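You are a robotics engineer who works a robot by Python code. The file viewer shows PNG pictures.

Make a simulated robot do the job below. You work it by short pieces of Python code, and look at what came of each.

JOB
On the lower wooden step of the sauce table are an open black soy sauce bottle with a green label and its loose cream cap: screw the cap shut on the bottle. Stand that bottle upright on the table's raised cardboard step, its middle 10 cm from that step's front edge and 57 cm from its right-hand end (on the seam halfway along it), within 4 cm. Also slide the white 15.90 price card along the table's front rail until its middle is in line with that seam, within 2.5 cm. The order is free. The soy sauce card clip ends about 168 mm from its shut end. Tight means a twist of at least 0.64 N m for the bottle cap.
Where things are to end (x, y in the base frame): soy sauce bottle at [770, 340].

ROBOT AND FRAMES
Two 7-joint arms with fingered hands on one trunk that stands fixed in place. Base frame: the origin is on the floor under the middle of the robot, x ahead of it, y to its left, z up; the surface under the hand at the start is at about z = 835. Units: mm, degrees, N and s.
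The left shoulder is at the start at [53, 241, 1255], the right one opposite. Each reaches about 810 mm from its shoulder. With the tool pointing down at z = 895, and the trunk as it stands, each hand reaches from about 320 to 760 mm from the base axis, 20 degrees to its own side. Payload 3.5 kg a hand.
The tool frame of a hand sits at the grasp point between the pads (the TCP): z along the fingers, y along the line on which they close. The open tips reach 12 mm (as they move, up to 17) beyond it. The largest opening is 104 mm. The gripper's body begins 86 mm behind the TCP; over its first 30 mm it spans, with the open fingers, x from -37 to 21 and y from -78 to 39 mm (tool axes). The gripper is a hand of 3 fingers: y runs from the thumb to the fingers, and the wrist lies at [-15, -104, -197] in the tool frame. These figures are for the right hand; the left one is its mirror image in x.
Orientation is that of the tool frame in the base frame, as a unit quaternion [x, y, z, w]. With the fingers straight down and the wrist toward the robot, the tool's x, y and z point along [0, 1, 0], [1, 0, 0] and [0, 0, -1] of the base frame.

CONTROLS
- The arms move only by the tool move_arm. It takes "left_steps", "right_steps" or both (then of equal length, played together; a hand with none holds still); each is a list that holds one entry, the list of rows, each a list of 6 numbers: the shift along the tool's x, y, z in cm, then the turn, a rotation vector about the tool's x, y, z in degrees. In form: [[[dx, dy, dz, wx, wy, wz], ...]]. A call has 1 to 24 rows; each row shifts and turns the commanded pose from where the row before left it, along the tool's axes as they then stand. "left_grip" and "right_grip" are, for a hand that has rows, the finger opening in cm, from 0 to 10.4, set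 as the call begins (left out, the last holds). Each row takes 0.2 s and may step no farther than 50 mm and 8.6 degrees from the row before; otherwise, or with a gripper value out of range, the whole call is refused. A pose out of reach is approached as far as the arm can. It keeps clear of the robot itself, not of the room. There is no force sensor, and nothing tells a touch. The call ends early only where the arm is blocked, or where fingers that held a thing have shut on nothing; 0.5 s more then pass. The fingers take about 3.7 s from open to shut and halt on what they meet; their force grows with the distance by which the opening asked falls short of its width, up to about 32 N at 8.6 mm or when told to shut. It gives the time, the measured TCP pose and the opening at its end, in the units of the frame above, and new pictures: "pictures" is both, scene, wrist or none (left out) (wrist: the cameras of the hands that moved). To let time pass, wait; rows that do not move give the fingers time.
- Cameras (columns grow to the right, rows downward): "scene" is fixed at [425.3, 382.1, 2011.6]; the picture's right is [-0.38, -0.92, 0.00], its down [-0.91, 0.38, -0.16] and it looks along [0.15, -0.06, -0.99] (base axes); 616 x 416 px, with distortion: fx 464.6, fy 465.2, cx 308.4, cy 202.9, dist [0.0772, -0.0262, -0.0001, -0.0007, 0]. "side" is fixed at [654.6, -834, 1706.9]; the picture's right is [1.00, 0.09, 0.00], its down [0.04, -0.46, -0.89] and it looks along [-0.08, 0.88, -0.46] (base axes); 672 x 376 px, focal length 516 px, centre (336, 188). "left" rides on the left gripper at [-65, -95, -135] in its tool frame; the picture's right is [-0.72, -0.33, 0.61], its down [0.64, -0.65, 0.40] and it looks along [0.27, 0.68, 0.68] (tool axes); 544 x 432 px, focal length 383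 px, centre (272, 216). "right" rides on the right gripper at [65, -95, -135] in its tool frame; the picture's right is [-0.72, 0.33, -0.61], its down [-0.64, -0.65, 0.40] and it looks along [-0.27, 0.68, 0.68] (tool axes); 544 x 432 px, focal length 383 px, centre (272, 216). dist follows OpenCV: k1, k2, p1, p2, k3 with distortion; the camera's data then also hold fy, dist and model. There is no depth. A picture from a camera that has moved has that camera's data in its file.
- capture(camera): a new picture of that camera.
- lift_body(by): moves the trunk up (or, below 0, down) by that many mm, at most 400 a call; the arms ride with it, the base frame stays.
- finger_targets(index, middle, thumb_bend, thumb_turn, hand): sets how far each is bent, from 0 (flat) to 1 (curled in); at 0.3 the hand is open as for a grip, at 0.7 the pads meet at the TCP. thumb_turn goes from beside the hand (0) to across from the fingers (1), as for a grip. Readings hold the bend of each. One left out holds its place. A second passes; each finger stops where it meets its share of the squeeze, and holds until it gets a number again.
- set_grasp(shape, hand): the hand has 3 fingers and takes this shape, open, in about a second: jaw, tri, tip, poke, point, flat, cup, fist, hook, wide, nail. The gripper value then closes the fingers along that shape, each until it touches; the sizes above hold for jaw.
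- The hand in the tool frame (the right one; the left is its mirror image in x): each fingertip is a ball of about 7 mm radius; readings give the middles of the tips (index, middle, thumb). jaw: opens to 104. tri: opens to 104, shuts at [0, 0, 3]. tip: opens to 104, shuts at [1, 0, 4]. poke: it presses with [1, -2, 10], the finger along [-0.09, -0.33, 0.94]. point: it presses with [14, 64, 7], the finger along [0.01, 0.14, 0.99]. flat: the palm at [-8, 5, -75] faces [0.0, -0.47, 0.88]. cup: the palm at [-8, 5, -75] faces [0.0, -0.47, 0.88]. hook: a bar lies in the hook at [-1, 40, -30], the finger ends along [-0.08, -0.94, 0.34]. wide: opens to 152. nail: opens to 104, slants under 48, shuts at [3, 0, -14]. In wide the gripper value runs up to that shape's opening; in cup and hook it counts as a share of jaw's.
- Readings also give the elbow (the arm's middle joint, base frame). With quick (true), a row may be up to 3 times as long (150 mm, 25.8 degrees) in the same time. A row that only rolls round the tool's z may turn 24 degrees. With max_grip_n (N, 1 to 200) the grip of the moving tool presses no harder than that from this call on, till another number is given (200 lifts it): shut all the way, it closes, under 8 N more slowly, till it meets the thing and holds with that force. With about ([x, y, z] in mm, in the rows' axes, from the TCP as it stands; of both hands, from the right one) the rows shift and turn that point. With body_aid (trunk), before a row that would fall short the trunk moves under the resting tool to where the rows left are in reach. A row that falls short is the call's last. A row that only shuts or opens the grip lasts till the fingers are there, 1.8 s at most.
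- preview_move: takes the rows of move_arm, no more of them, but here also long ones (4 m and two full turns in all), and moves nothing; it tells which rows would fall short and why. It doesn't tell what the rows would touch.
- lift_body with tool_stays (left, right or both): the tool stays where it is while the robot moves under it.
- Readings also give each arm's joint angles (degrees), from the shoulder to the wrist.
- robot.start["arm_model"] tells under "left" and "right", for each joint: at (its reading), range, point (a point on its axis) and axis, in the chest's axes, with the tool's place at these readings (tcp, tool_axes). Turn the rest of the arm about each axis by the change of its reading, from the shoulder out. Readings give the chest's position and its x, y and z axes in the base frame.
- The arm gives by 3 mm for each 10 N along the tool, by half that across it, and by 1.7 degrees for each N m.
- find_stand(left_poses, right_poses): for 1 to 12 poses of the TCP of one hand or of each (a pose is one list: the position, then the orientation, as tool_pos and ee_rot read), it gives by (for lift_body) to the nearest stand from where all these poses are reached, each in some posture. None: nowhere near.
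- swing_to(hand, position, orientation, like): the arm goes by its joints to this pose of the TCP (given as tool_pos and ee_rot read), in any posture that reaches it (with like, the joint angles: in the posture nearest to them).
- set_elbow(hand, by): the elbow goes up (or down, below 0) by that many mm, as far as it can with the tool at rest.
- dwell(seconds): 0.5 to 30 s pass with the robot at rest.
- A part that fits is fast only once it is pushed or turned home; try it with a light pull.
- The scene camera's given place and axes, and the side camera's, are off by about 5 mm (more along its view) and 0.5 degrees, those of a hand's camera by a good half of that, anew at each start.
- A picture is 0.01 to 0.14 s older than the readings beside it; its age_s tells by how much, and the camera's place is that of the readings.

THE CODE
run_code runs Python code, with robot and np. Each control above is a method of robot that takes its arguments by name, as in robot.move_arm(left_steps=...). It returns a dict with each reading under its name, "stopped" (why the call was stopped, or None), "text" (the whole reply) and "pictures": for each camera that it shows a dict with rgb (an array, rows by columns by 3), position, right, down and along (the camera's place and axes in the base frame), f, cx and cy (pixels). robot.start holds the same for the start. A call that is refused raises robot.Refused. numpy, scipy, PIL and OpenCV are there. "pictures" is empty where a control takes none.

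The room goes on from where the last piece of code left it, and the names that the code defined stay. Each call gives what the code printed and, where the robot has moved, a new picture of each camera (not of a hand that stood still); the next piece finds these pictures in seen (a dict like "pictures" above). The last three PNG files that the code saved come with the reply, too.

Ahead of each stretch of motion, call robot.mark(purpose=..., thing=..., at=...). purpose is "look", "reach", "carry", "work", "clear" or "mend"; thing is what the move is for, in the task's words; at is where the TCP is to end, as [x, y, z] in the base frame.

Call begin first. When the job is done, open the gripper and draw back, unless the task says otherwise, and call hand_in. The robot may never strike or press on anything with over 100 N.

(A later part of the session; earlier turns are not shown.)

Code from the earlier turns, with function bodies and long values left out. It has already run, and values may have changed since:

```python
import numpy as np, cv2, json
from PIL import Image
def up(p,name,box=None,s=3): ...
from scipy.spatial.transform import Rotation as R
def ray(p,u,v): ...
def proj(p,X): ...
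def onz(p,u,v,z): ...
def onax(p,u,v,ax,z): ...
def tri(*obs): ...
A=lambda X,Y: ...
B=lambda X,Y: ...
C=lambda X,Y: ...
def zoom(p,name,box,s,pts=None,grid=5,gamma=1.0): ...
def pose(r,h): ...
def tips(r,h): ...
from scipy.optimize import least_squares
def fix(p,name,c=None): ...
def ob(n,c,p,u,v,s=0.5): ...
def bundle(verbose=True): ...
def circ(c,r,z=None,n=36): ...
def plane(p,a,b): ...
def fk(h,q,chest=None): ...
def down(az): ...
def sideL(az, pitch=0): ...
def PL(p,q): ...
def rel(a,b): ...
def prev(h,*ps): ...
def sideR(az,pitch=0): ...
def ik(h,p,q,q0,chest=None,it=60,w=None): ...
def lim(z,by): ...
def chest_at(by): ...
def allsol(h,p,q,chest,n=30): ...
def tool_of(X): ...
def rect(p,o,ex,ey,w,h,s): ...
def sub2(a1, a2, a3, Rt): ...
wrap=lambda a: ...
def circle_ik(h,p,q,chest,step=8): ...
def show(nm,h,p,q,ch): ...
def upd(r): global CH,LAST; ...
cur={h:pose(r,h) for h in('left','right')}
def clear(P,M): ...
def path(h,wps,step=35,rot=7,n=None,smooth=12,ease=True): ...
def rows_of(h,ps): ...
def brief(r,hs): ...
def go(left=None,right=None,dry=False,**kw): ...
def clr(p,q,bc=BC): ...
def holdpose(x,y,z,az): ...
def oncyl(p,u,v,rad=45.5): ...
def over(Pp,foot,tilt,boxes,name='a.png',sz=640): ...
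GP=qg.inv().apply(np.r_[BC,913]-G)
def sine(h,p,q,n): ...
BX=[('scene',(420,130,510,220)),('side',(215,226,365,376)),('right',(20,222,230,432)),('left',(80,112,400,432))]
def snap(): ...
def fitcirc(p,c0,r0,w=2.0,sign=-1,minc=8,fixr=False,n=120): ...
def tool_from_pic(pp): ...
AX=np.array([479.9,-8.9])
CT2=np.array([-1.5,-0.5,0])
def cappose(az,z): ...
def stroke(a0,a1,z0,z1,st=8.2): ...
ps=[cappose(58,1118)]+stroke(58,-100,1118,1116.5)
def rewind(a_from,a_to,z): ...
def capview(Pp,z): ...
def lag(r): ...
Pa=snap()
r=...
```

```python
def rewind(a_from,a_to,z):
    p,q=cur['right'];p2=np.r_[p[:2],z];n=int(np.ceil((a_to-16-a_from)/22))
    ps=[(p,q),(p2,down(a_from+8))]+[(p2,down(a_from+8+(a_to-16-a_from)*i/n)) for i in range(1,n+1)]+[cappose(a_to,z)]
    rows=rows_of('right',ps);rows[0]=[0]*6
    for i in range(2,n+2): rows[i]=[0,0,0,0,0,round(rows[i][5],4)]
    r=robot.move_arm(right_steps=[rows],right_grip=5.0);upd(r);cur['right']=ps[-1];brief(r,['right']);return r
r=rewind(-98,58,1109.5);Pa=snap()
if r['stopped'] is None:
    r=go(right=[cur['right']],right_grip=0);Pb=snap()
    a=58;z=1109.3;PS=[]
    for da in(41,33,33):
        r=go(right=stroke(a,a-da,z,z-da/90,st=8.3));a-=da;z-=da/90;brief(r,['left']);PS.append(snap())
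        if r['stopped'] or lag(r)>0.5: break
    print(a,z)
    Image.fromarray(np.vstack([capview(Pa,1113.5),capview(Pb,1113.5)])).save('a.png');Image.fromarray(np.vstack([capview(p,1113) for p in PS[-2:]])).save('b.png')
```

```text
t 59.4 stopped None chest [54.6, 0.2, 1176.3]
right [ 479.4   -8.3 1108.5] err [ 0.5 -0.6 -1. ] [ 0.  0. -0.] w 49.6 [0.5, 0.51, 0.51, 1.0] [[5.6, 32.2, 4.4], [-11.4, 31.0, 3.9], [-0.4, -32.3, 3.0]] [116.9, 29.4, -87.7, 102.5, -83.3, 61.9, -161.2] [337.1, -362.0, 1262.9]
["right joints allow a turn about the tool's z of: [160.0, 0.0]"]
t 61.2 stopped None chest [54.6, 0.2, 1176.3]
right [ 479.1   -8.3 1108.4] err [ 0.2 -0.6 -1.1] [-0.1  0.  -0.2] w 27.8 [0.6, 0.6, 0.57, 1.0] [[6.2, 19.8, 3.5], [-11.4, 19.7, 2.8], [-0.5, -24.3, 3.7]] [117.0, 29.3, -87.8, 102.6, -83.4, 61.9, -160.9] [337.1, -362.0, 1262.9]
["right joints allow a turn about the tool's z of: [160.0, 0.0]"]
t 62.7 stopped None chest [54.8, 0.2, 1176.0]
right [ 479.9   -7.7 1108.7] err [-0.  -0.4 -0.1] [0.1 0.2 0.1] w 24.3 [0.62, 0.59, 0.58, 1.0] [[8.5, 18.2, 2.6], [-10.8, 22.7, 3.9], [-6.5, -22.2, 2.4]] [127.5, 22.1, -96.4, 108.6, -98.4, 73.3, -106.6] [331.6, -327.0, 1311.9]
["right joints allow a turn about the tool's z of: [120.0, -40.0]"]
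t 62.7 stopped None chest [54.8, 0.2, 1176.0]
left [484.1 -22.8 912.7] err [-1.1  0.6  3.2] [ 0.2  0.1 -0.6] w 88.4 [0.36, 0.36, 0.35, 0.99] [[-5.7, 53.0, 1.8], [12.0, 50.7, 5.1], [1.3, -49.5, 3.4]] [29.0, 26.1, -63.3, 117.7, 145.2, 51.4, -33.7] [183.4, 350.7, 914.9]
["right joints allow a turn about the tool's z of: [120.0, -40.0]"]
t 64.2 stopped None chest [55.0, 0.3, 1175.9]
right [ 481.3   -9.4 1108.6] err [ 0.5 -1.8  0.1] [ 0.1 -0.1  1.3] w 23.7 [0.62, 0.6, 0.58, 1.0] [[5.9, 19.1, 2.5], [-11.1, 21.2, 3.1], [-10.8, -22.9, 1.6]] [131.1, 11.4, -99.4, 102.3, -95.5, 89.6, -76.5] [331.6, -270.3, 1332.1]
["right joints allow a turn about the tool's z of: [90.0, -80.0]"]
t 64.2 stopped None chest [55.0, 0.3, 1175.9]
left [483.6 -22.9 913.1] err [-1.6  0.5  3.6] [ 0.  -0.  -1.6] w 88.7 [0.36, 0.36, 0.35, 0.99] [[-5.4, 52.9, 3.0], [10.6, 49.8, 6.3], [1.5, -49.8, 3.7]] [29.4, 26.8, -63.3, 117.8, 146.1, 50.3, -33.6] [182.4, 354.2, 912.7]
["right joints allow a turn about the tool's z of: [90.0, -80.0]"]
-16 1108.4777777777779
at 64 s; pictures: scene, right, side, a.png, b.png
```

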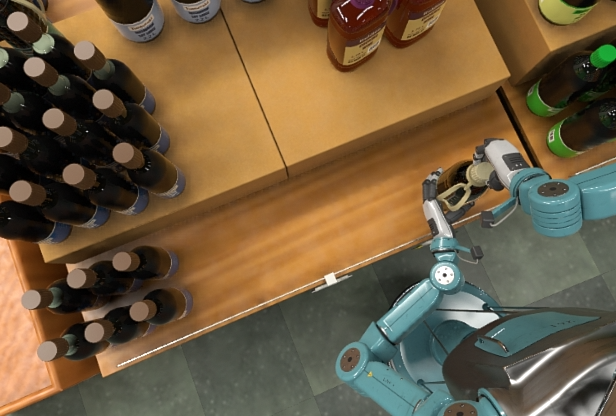

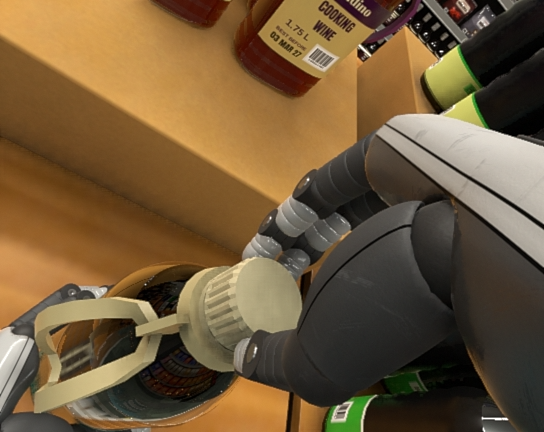

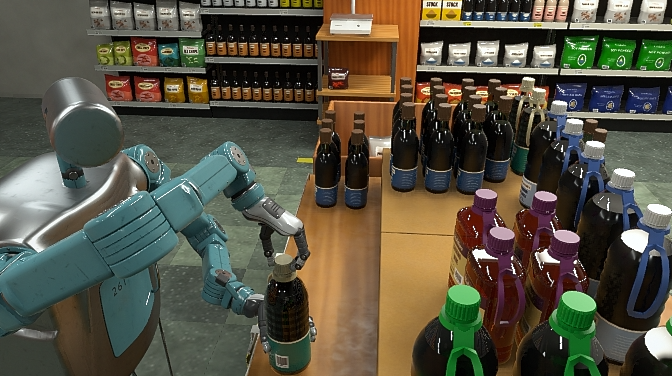

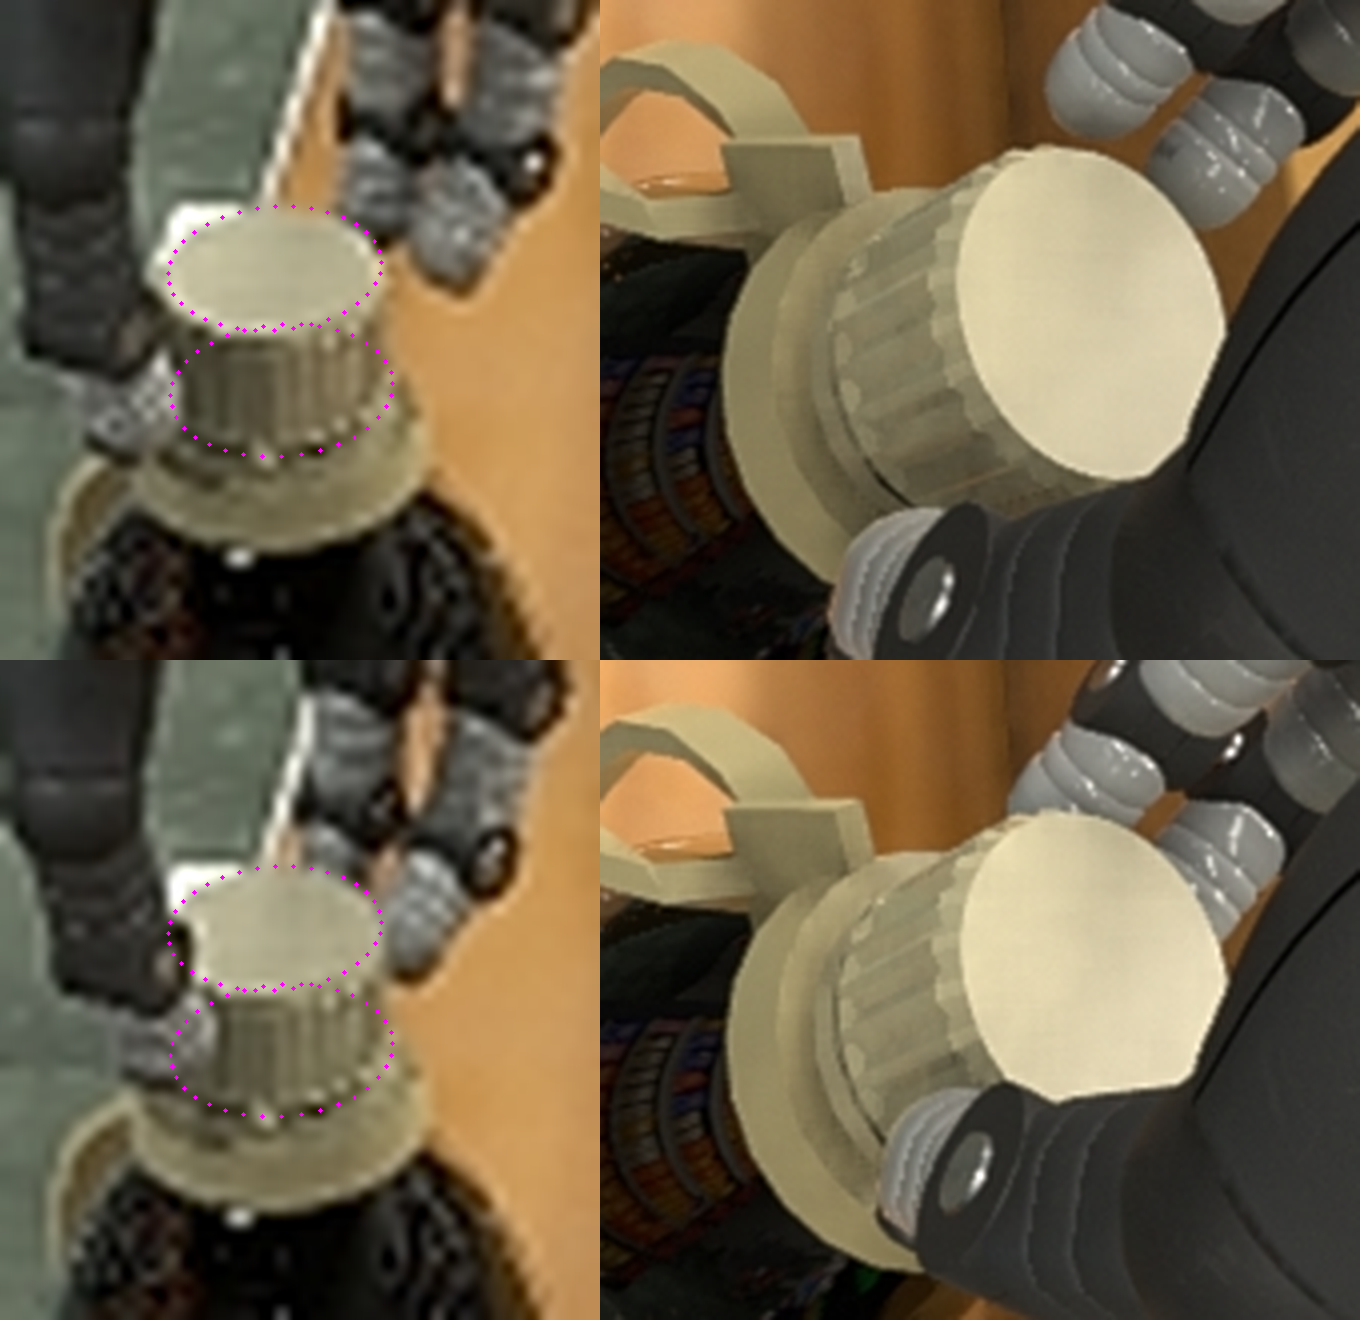

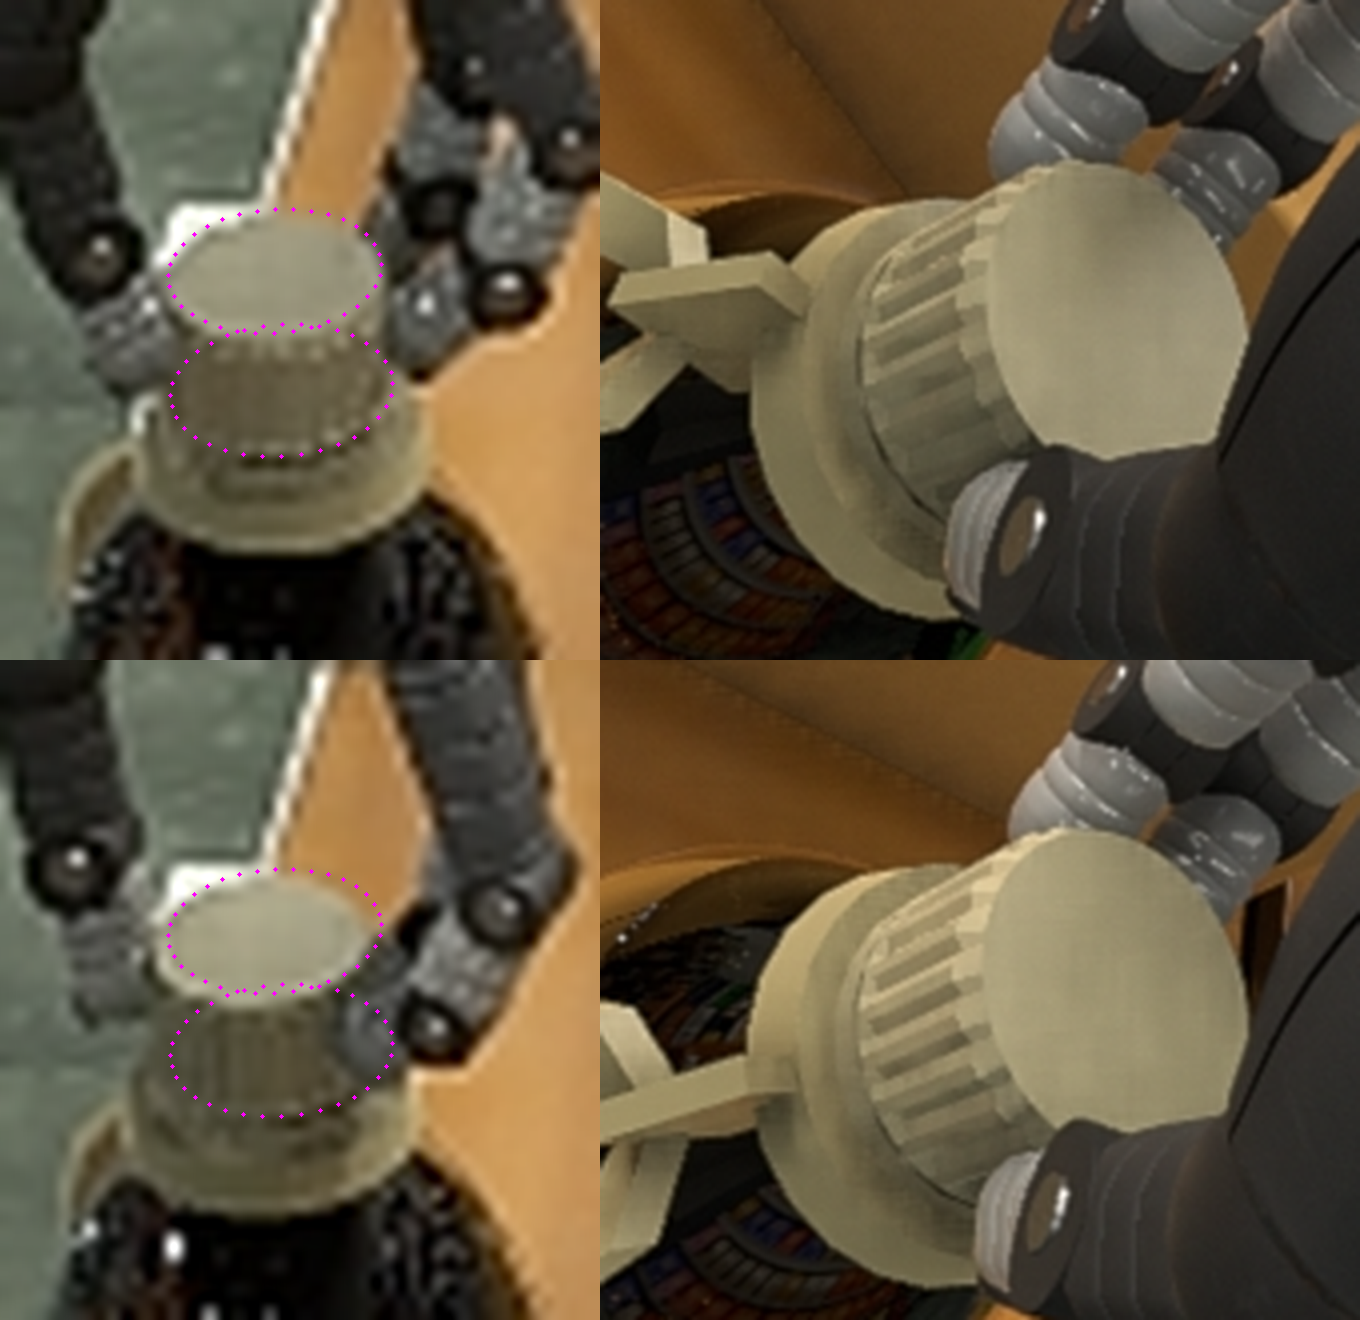

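```python
r=go(right=stroke(a,a-6,z,z,st=3));a-=6;brief(r,['left']);PS.append(snap())
Image.fromarray(np.vstack([capview(p,1113) for p in PS[-2:]])).save('b.png')
Image.fromarray(np.hstack([Pa['left']['rgb'],PS[-1]['left']['rgb']])).save('a.png')
```

```text
t 65.0 stopped None chest [54.5, 0.4, 1175.9]
right [ 483.   -10.1 1107.6] err [ 2.1 -2.4 -0.9] [-0.1 -0.1 -0.2] w 18.0 [0.73, 0.71, 0.82, 0.95] [[3.7, 4.1, -1.3], [-11.3, 9.0, 1.1], [14.6, 11.8, -11.3]] [131.4, 8.7, -100.3, 99.2, -93.8, 93.2, -70.8] [332.1, -257.4, 1332.7]
["right joints allow a turn about the tool's z of: [80.0, -80.0]"]
t 65.0 stopped None chest [54.5, 0.4, 1175.9]
left [479.3 -22.2 914. ] err [-5.9  1.2  4.5] [ 0.4 -0.8 -0.7] w 88.5 [0.36, 0.36, 0.35, 1.0] [[-7.0, 52.1, 2.6], [10.9, 49.7, 6.0], [3.6, -48.7, 2.8]] [28.5, 26.2, -63.5, 118.1, 143.8, 51.3, -33.6] [179.4, 352.9, 914.2]
["right joints allow a turn about the tool's z of: [80.0, -80.0]"]
at 66 s; pictures: scene, right, side, b.png, a.png
```

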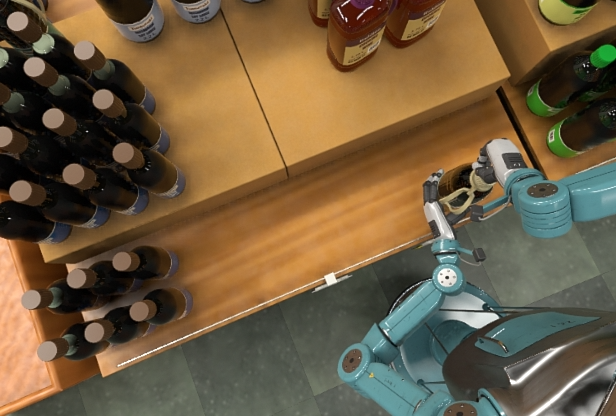

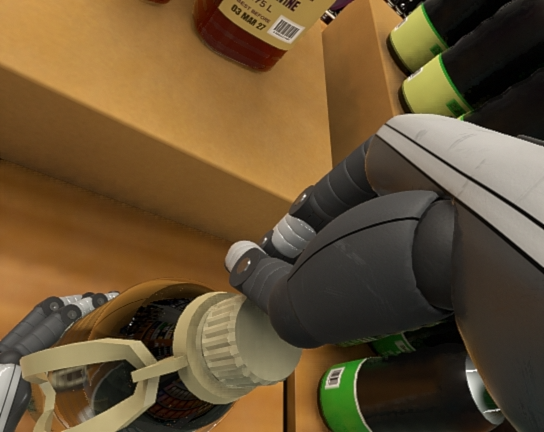

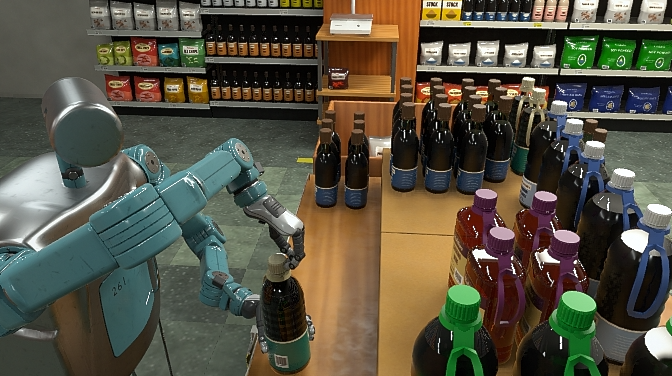

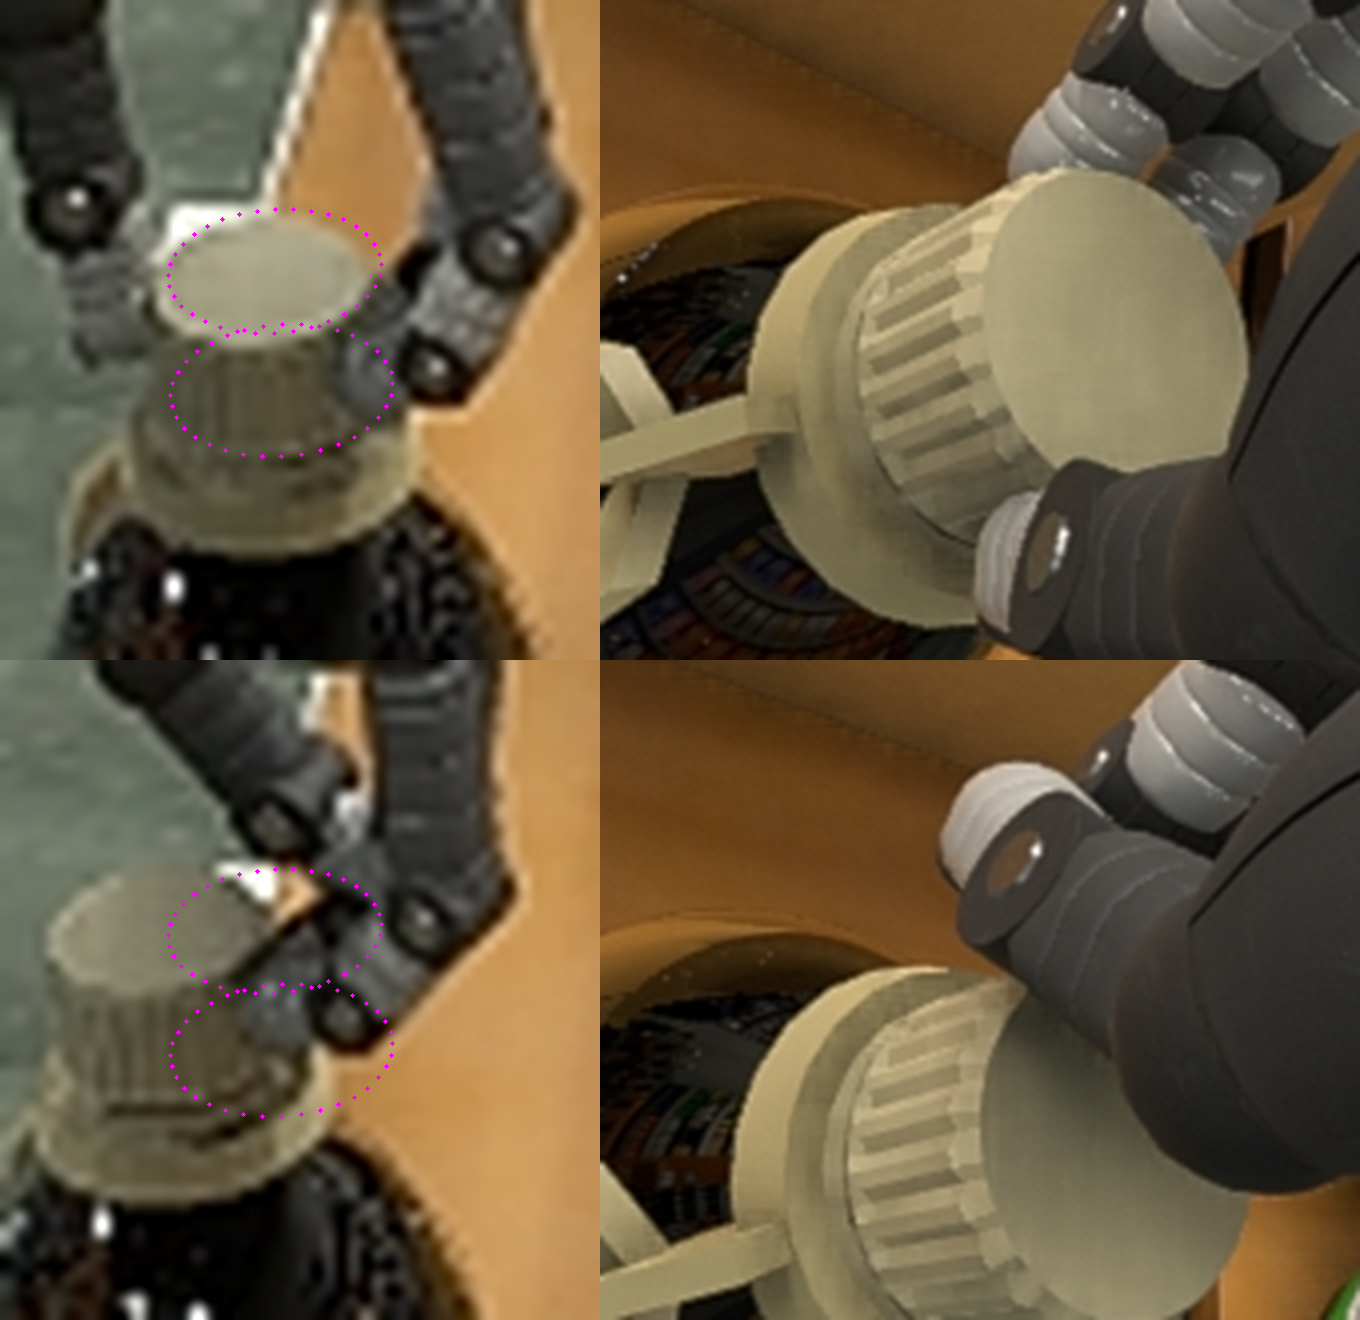

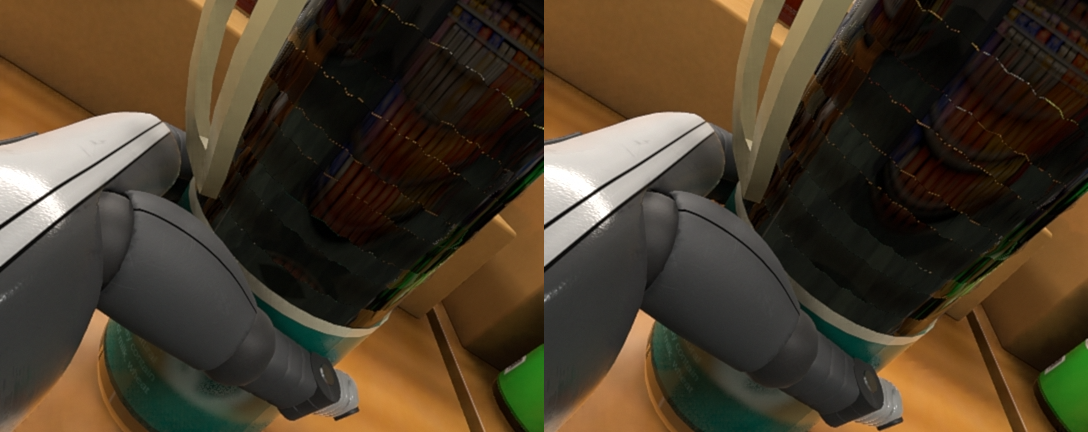

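```python
p0,q0=cur['right']
ps=[(p0+q0.apply(d),q0) for d in([5,8,-3],[10,14,-9],[12,17,-20],[12,17,-35],[12,17,-48],[12,17,-54])]
robot.mark(purpose='clear',thing='cream cap',at=[float(v) for v in ps[-1][0]])
r=go(right=ps,right_grip=5.0);brief(r,['left']);P13=snap()
over(P13,[481,-8.5,835],[0,0,-2],BX)
Image.fromarray(np.vstack([capview(Pa,1113)[:,:600],capview(P13,1113)[:,:600]])).save('b.png')
zoom(P13['right'],'c.png',(100,260,290,420),6)
```

```text
t 68.6 stopped None chest [54.6, 0.5, 1176.0]
right [ 503.8   -5.1 1161.3] err [ 2.6 -2.2 -1.2] [-0.1  0.1 -0.2] w 51.2 [0.51, 0.51, 0.5, 1.0] [[5.7, 31.7, 3.8], [-11.2, 32.6, 4.1], [0.7, -34.2, 2.7]] [134.3, 6.6, -97.4, 87.9, -91.0, 95.9, -80.7] [323.6, -247.5, 1345.3]
["right joints allow a turn about the tool's z of: [60.0, -80.0]"]
t 68.6 stopped None chest [54.6, 0.5, 1176.0]
left [482.6 -21.2 912.3] err [-2.6  2.2  2.8] [ 0.1 -0.2  0.1] w 88.9 [0.36, 0.37, 0.35, 0.99] [[-4.2, 53.0, 3.5], [11.9, 50.1, 5.7], [1.1, -48.9, 3.7]] [28.5, 25.8, -63.2, 117.9, 144.3, 52.1, -33.5] [182.0, 348.5, 911.2]
["right joints allow a turn about the tool's z of: [60.0, -80.0]"]
at 69 s; pictures: scene, right, side, a.png, b.png, c.png
```

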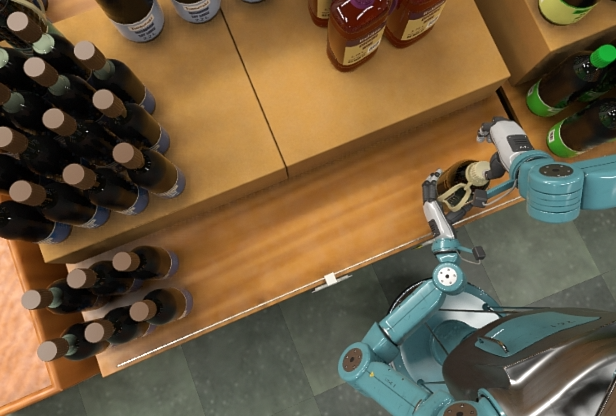

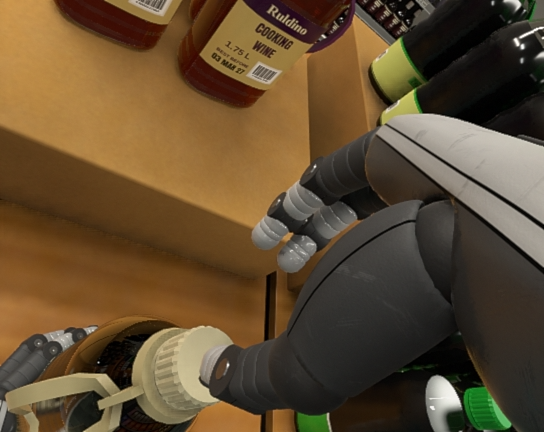

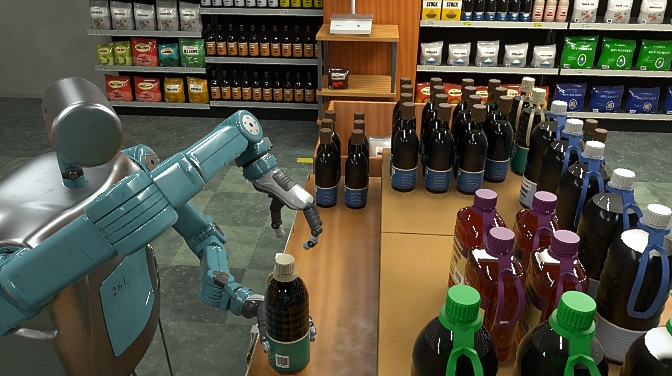

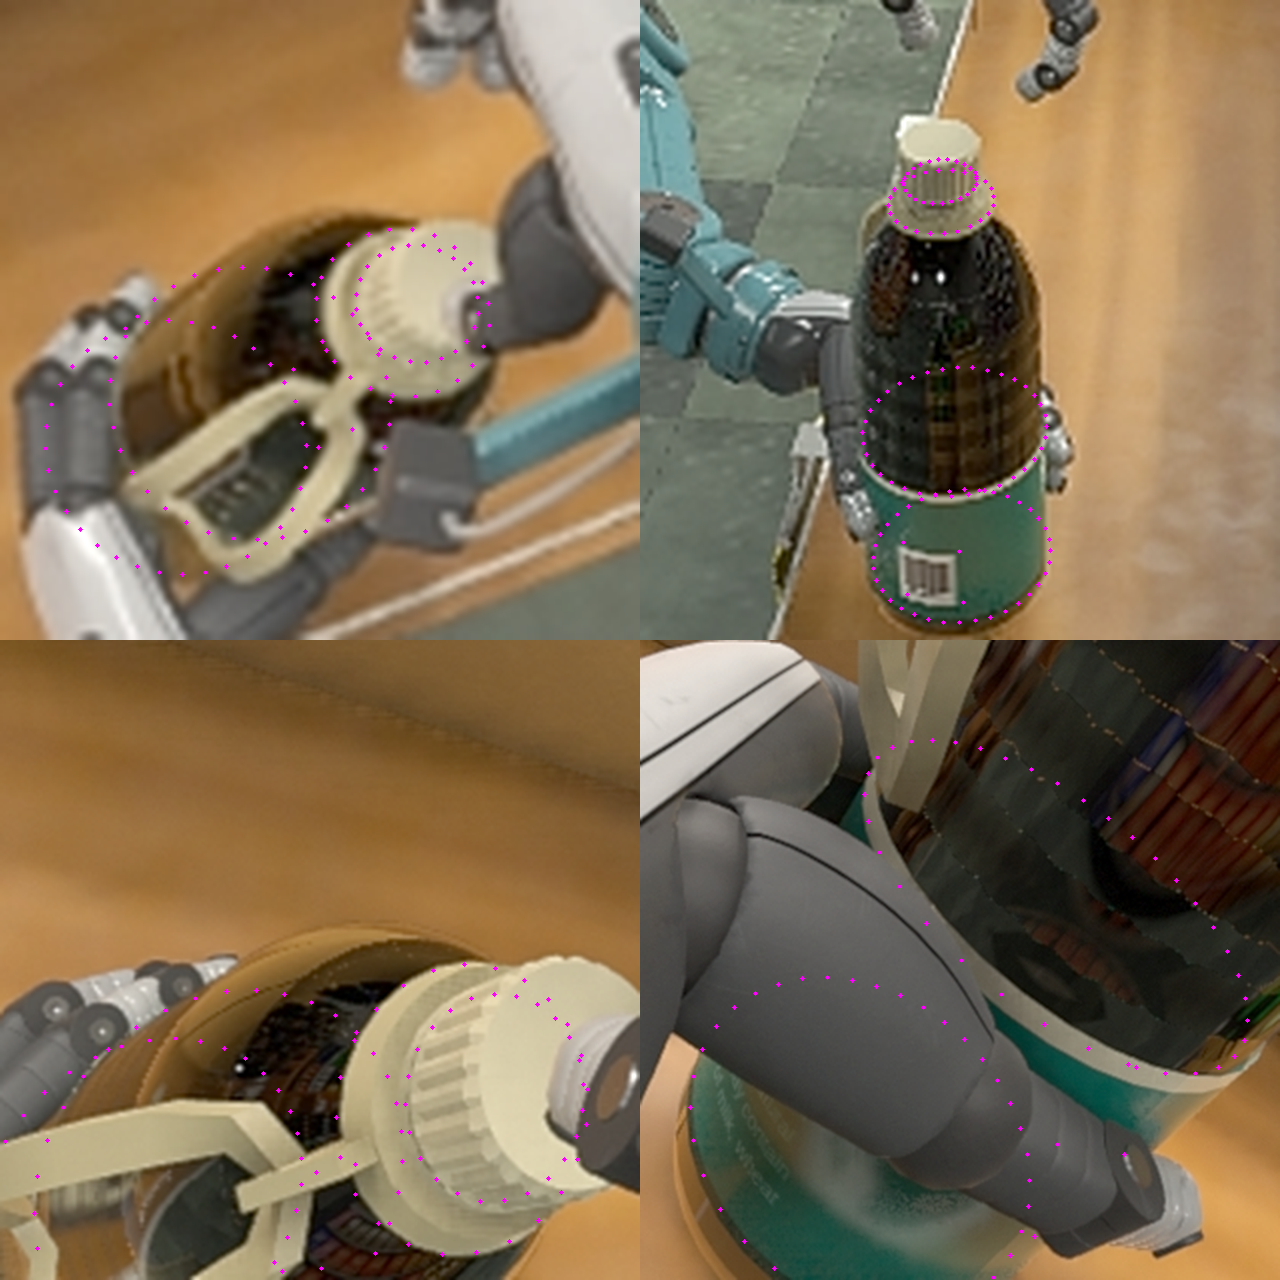

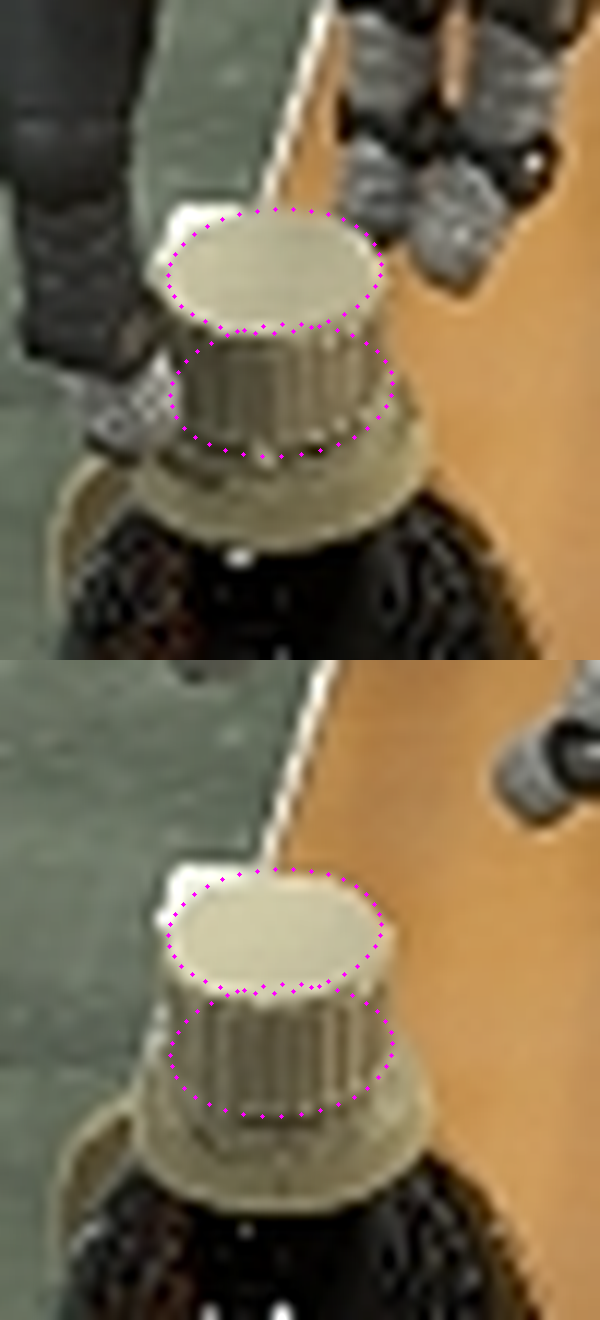

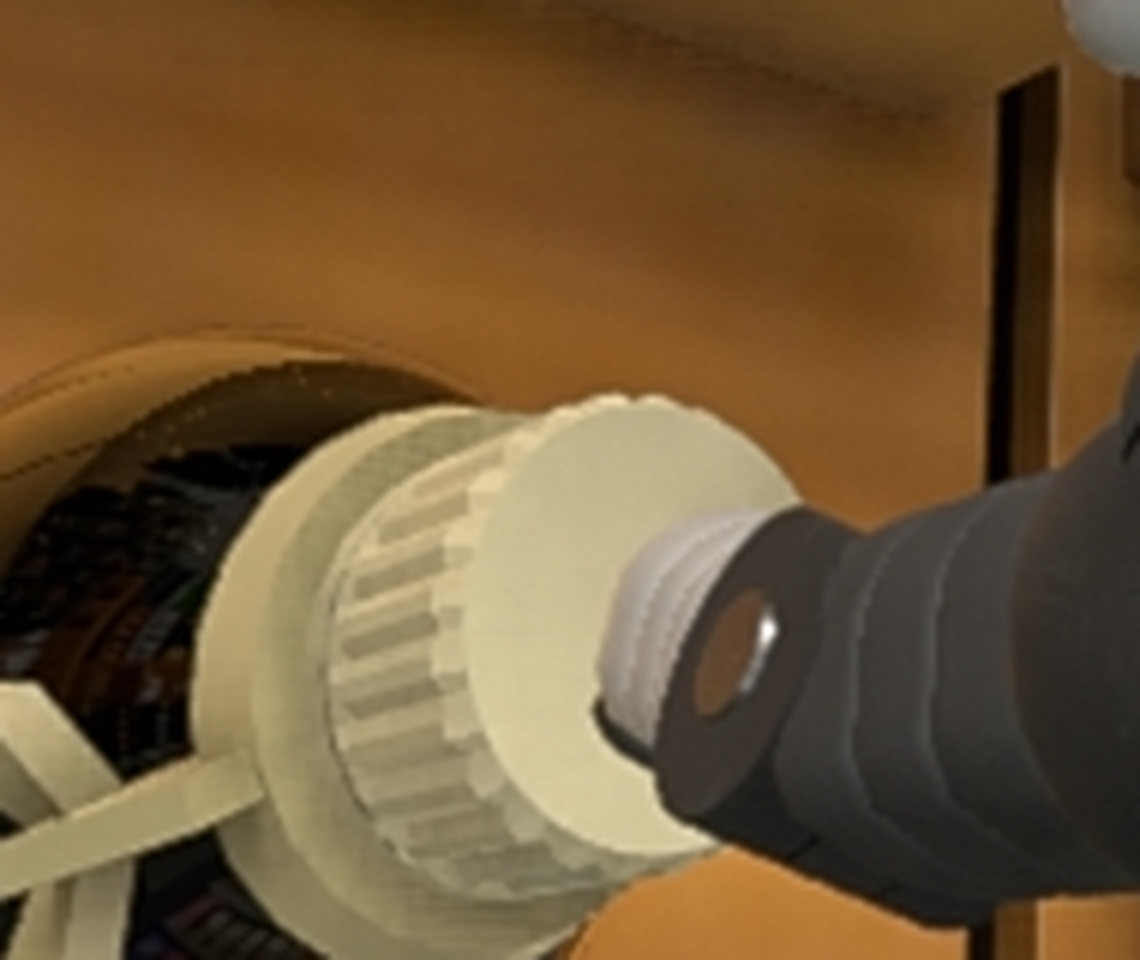

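```python
def unwrap(Pp,uvtop,tilt=(0,0,0),ztop=1112.5):
    p=fix(Pp['right'],'right');c0,r0,n=fitcirc(p,onz(p,*uvtop,ztop),17.6,minc=5);print(c0,r0,n)
    az=np.radians(np.linspace(60,180,1200));h=np.linspace(0,-40,300)
    rad=np.interp(-h,[0,2,22,23.5,31,40],[17.5,19.3,19.3,19.3,23,24.5])
    X=np.stack([rad[:,None]*np.cos(az),rad[:,None]*np.sin(az),h[:,None]+0*az],-1).reshape(-1,3)
    uv=proj(p,c0+R.from_rotvec(np.radians(tilt)).apply(X)).reshape(300,1200,2).astype(np.float32)-.5
    return cv2.remap(p['rgb'],uv[...,0],uv[...,1],cv2.INTER_CUBIC)
Image.fromarray(np.vstack([unwrap(PS[0],(269.5,296)),unwrap(PS[1],(269,298)),unwrap(PS[2],(269,340),(2,-3.7,0),1115),unwrap(P13,(210,364))])).save('a.png')
```

```text
[ 483.5   -9.7 1112.5] 17.76 12
[ 479.9   -7.1 1112.5] 14.19 18
Traceback (most recent call last):
  File "code45", line 9, in <module>
    Image.fromarray(np.vstack([unwrap(PS[0],(269.5,296)),unwrap(PS[1],(269,298)),unwrap(PS[2],(269,340),(2,-3.7,0),1115),unwrap(P13,(210,364))])).save('a.png')
                                                                                 ~~~~~~^^^^^^^^^^^^^^^^^^^^^^^^^^^^^^^^^
  File "code45", line 3, in unwrap
    p=fix(Pp['right'],'right');c0,r0,n=fitcirc(p,onz(p,*uvtop,ztop),17.6,minc=5);print(c0,r0,n)
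                                       ~~~~~~~^^^^^^^^^^^^^^^^^^^^^^^^^^^^^^^^^^
  File "code37", line 12, in fitcirc
    s=least_squares(lambda x:np.hypot(E[:,0]-x[0],E[:,1]-x[1])-(r0 if fixr else x[2]),[c0[0],c0[1],r0],loss='cauchy',f_scale=.15)
  File "code37", line 12, in <lambda>
    s=least_squares(lambda x:np.hypot(E[:,0]-x[0],E[:,1]-x[1])-(r0 if fixr else x[2]),[c0[0],c0[1],r0],loss='cauchy',f_scale=.15)
                                      ~^^^^^
IndexError: too many indices for array: array is 1-dimensional, but 2 were indexed
at 69 s; pictures: none, as the robot has not moved
```

```python
def unwrap(Pp,pts,tilt=(0,0,0),ztop=1112.5):
    p=fix(Pp['right'],'right');Rt=R.from_rotvec(np.radians(tilt));nz=Rt.apply([0,0,1]);c=onz(p,*np.mean(pts,0),ztop);E=[]
    for u,v in pts:
        o,d=ray(p,u,v);E.append(Rt.inv().apply(o+d*((c-o)@nz)/(d@nz)-c))
    E=np.array(E);s=least_squares(lambda x:np.hypot(E[:,0]-x[0],E[:,1]-x[1])-x[2],[0,0,17.5]);c0=c+Rt.apply([*s.x[:2],0]);k=s.x[2]/17.5;print(c0,s.x[2],s.fun)
    az=np.radians(np.linspace(60,180,1200));h=np.linspace(0,-40,300)
    rad=np.interp(-h,[0,2,22,23.5,31,40],[17.5,19.3,19.3,19.3,23,24.5])
    X=k*np.stack([rad[:,None]*np.cos(az),rad[:,None]*np.sin(az),h[:,None]+0*az],-1).reshape(-1,3)
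    uv=proj(p,c0+Rt.apply(X)).reshape(300,1200,2).astype(np.float32)-.5
    return cv2.remap(p['rgb'],uv[...,0],uv[...,1],cv2.INTER_CUBIC)
cv=lambda L,dy=0:[(140+(x-600)/4,215+(y-dy)/4) for x,y in L]
Image.fromarray(np.vstack([unwrap(PS[1],cv([(1078,170),(983,300),(1020,415),(1247,350),(1190,222),(1010,205)])),
 unwrap(PS[2],cv([(980,1130),(1020,1250),(1130,1320),(1240,1240),(1010,1030)],660),(2,-3.7,0),1115),
 unwrap(P13,[(100+x/6,260+y/6) for x,y in[(467,620),(640,403),(770,460),(530,790),(650,853),(510,470)]])])).save('a.png')
```

```text
[ 479.6  -13.3 1112.5] 17.546987076252368 [-0.1  0.1 -0.2  0.2 -0.2  0.3]
[ 466.5  -14.8 1115.2] 17.61179026799021 [ 0.6 -0.  -0.3  0.2 -0.4]
[ 482.4  -11.  1112.5] 17.47436569037397 [-0.2 -0.  -0.1 -0.3  0.3  0.4]
at 69 s; pictures: a.png
```

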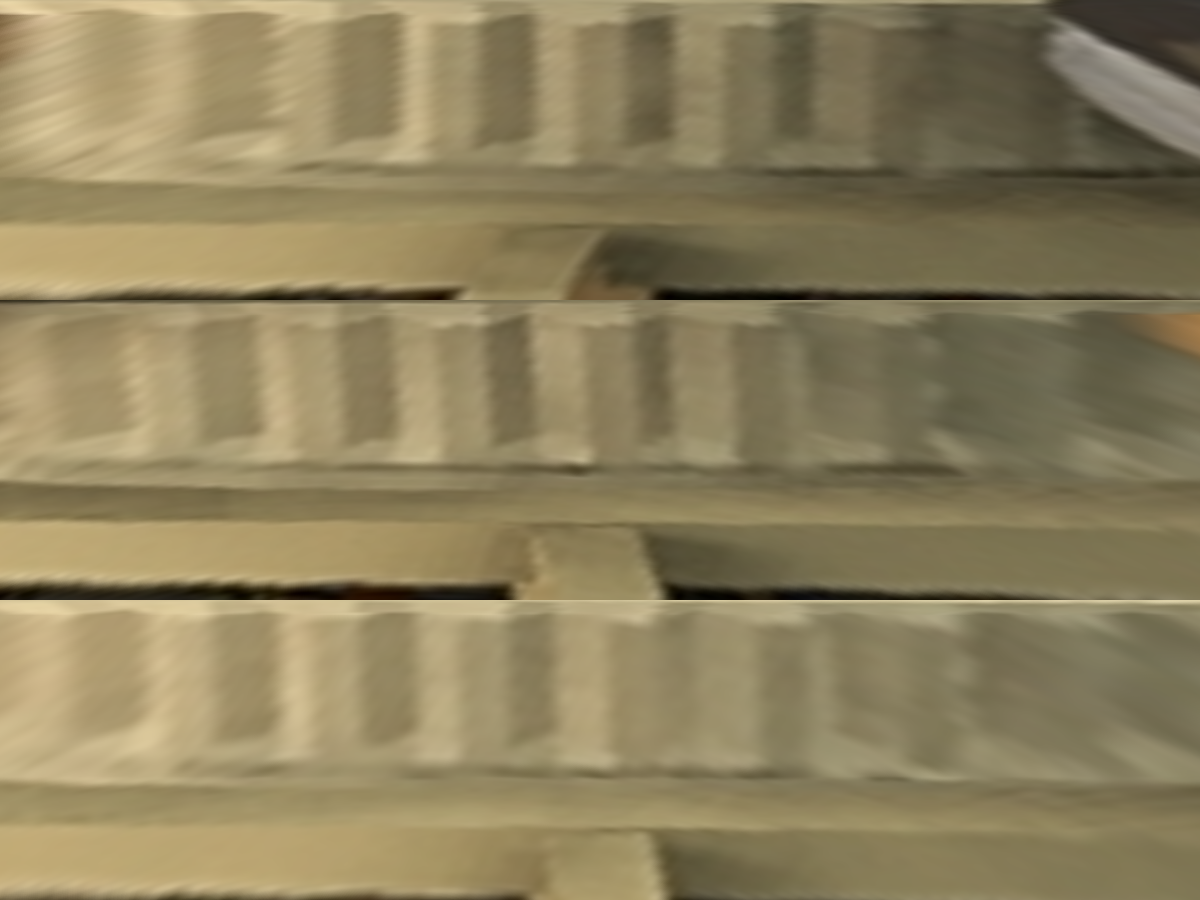

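```python
def hp(x,y,zf,az,pitch=13):
    q=sideL(az,pitch);return np.array([x,y,zf+78.])-q.apply(GP),q
full=[hp(484,15,872,-60),hp(560,230,990,-48),hp(615,290,995,-43),hp(770,340,992,-35),hp(770,340,962,-35,14)]
print(prev('left',*full)['text'].split('\n')[0])
pl=[cur['left']]*2+path('left',[hp(481,-8,852,-60),full[0]],n=7,smooth=5)
pr=sine('right',[450,-210,1200],down(-10),9)
if go(left=pl,right=pr,dry=True):
    robot.mark(purpose='carry',thing='soy sauce bottle, to the seam on the cardboard step',at=[float(v) for v in full[-1][0]])
    r=go(left=pl,right=pr);P14=snap()
    over(P14,[484,15,869],[0,0,-3],[('scene',(415,130,505,220)),('side',(215,206,365,356)),('right',(0,100,272,372)),('left',(80,112,400,432))])
```

```text
every row is in reach
{'left': 9, 'right': 9} ['every row is in reach']
t 71.7 stopped None chest [56.1, 0.1, 1176.2]
left [488.8   2.9 946.4] err [ 0.8  0.7 -1.1] [ 0.1  0.4 -0. ] w 89.6 [0.35, 0.37, 0.34, 0.99] [[-4.0, 52.9, 2.6], [13.7, 50.3, 5.8], [3.0, -50.7, 3.0]] [31.1, 30.7, -60.8, 124.8, 151.5, 54.3, -36.0] [193.8, 370.4, 928.1]
right [ 448.  -212.4 1199. ] err [-2.  -2.4 -1. ] [-0.1 -0.1 -0.3] w 51.2 [0.51, 0.51, 0.5, 1.0] [[5.7, 31.7, 3.8], [-11.2, 32.6, 4.1], [0.7, -34.2, 2.7]] [142.1, 50.2, -94.2, 117.6, -88.3, 94.6, -104.7] [234.7, -455.6, 1317.9]
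["left joints allow a turn about the tool's z of: [250.0, -10.0]", "right joints allow a turn about the tool's z of: [120.0, -50.0]"]
at 72 s; pictures: scene, right, left, side, a.png
```

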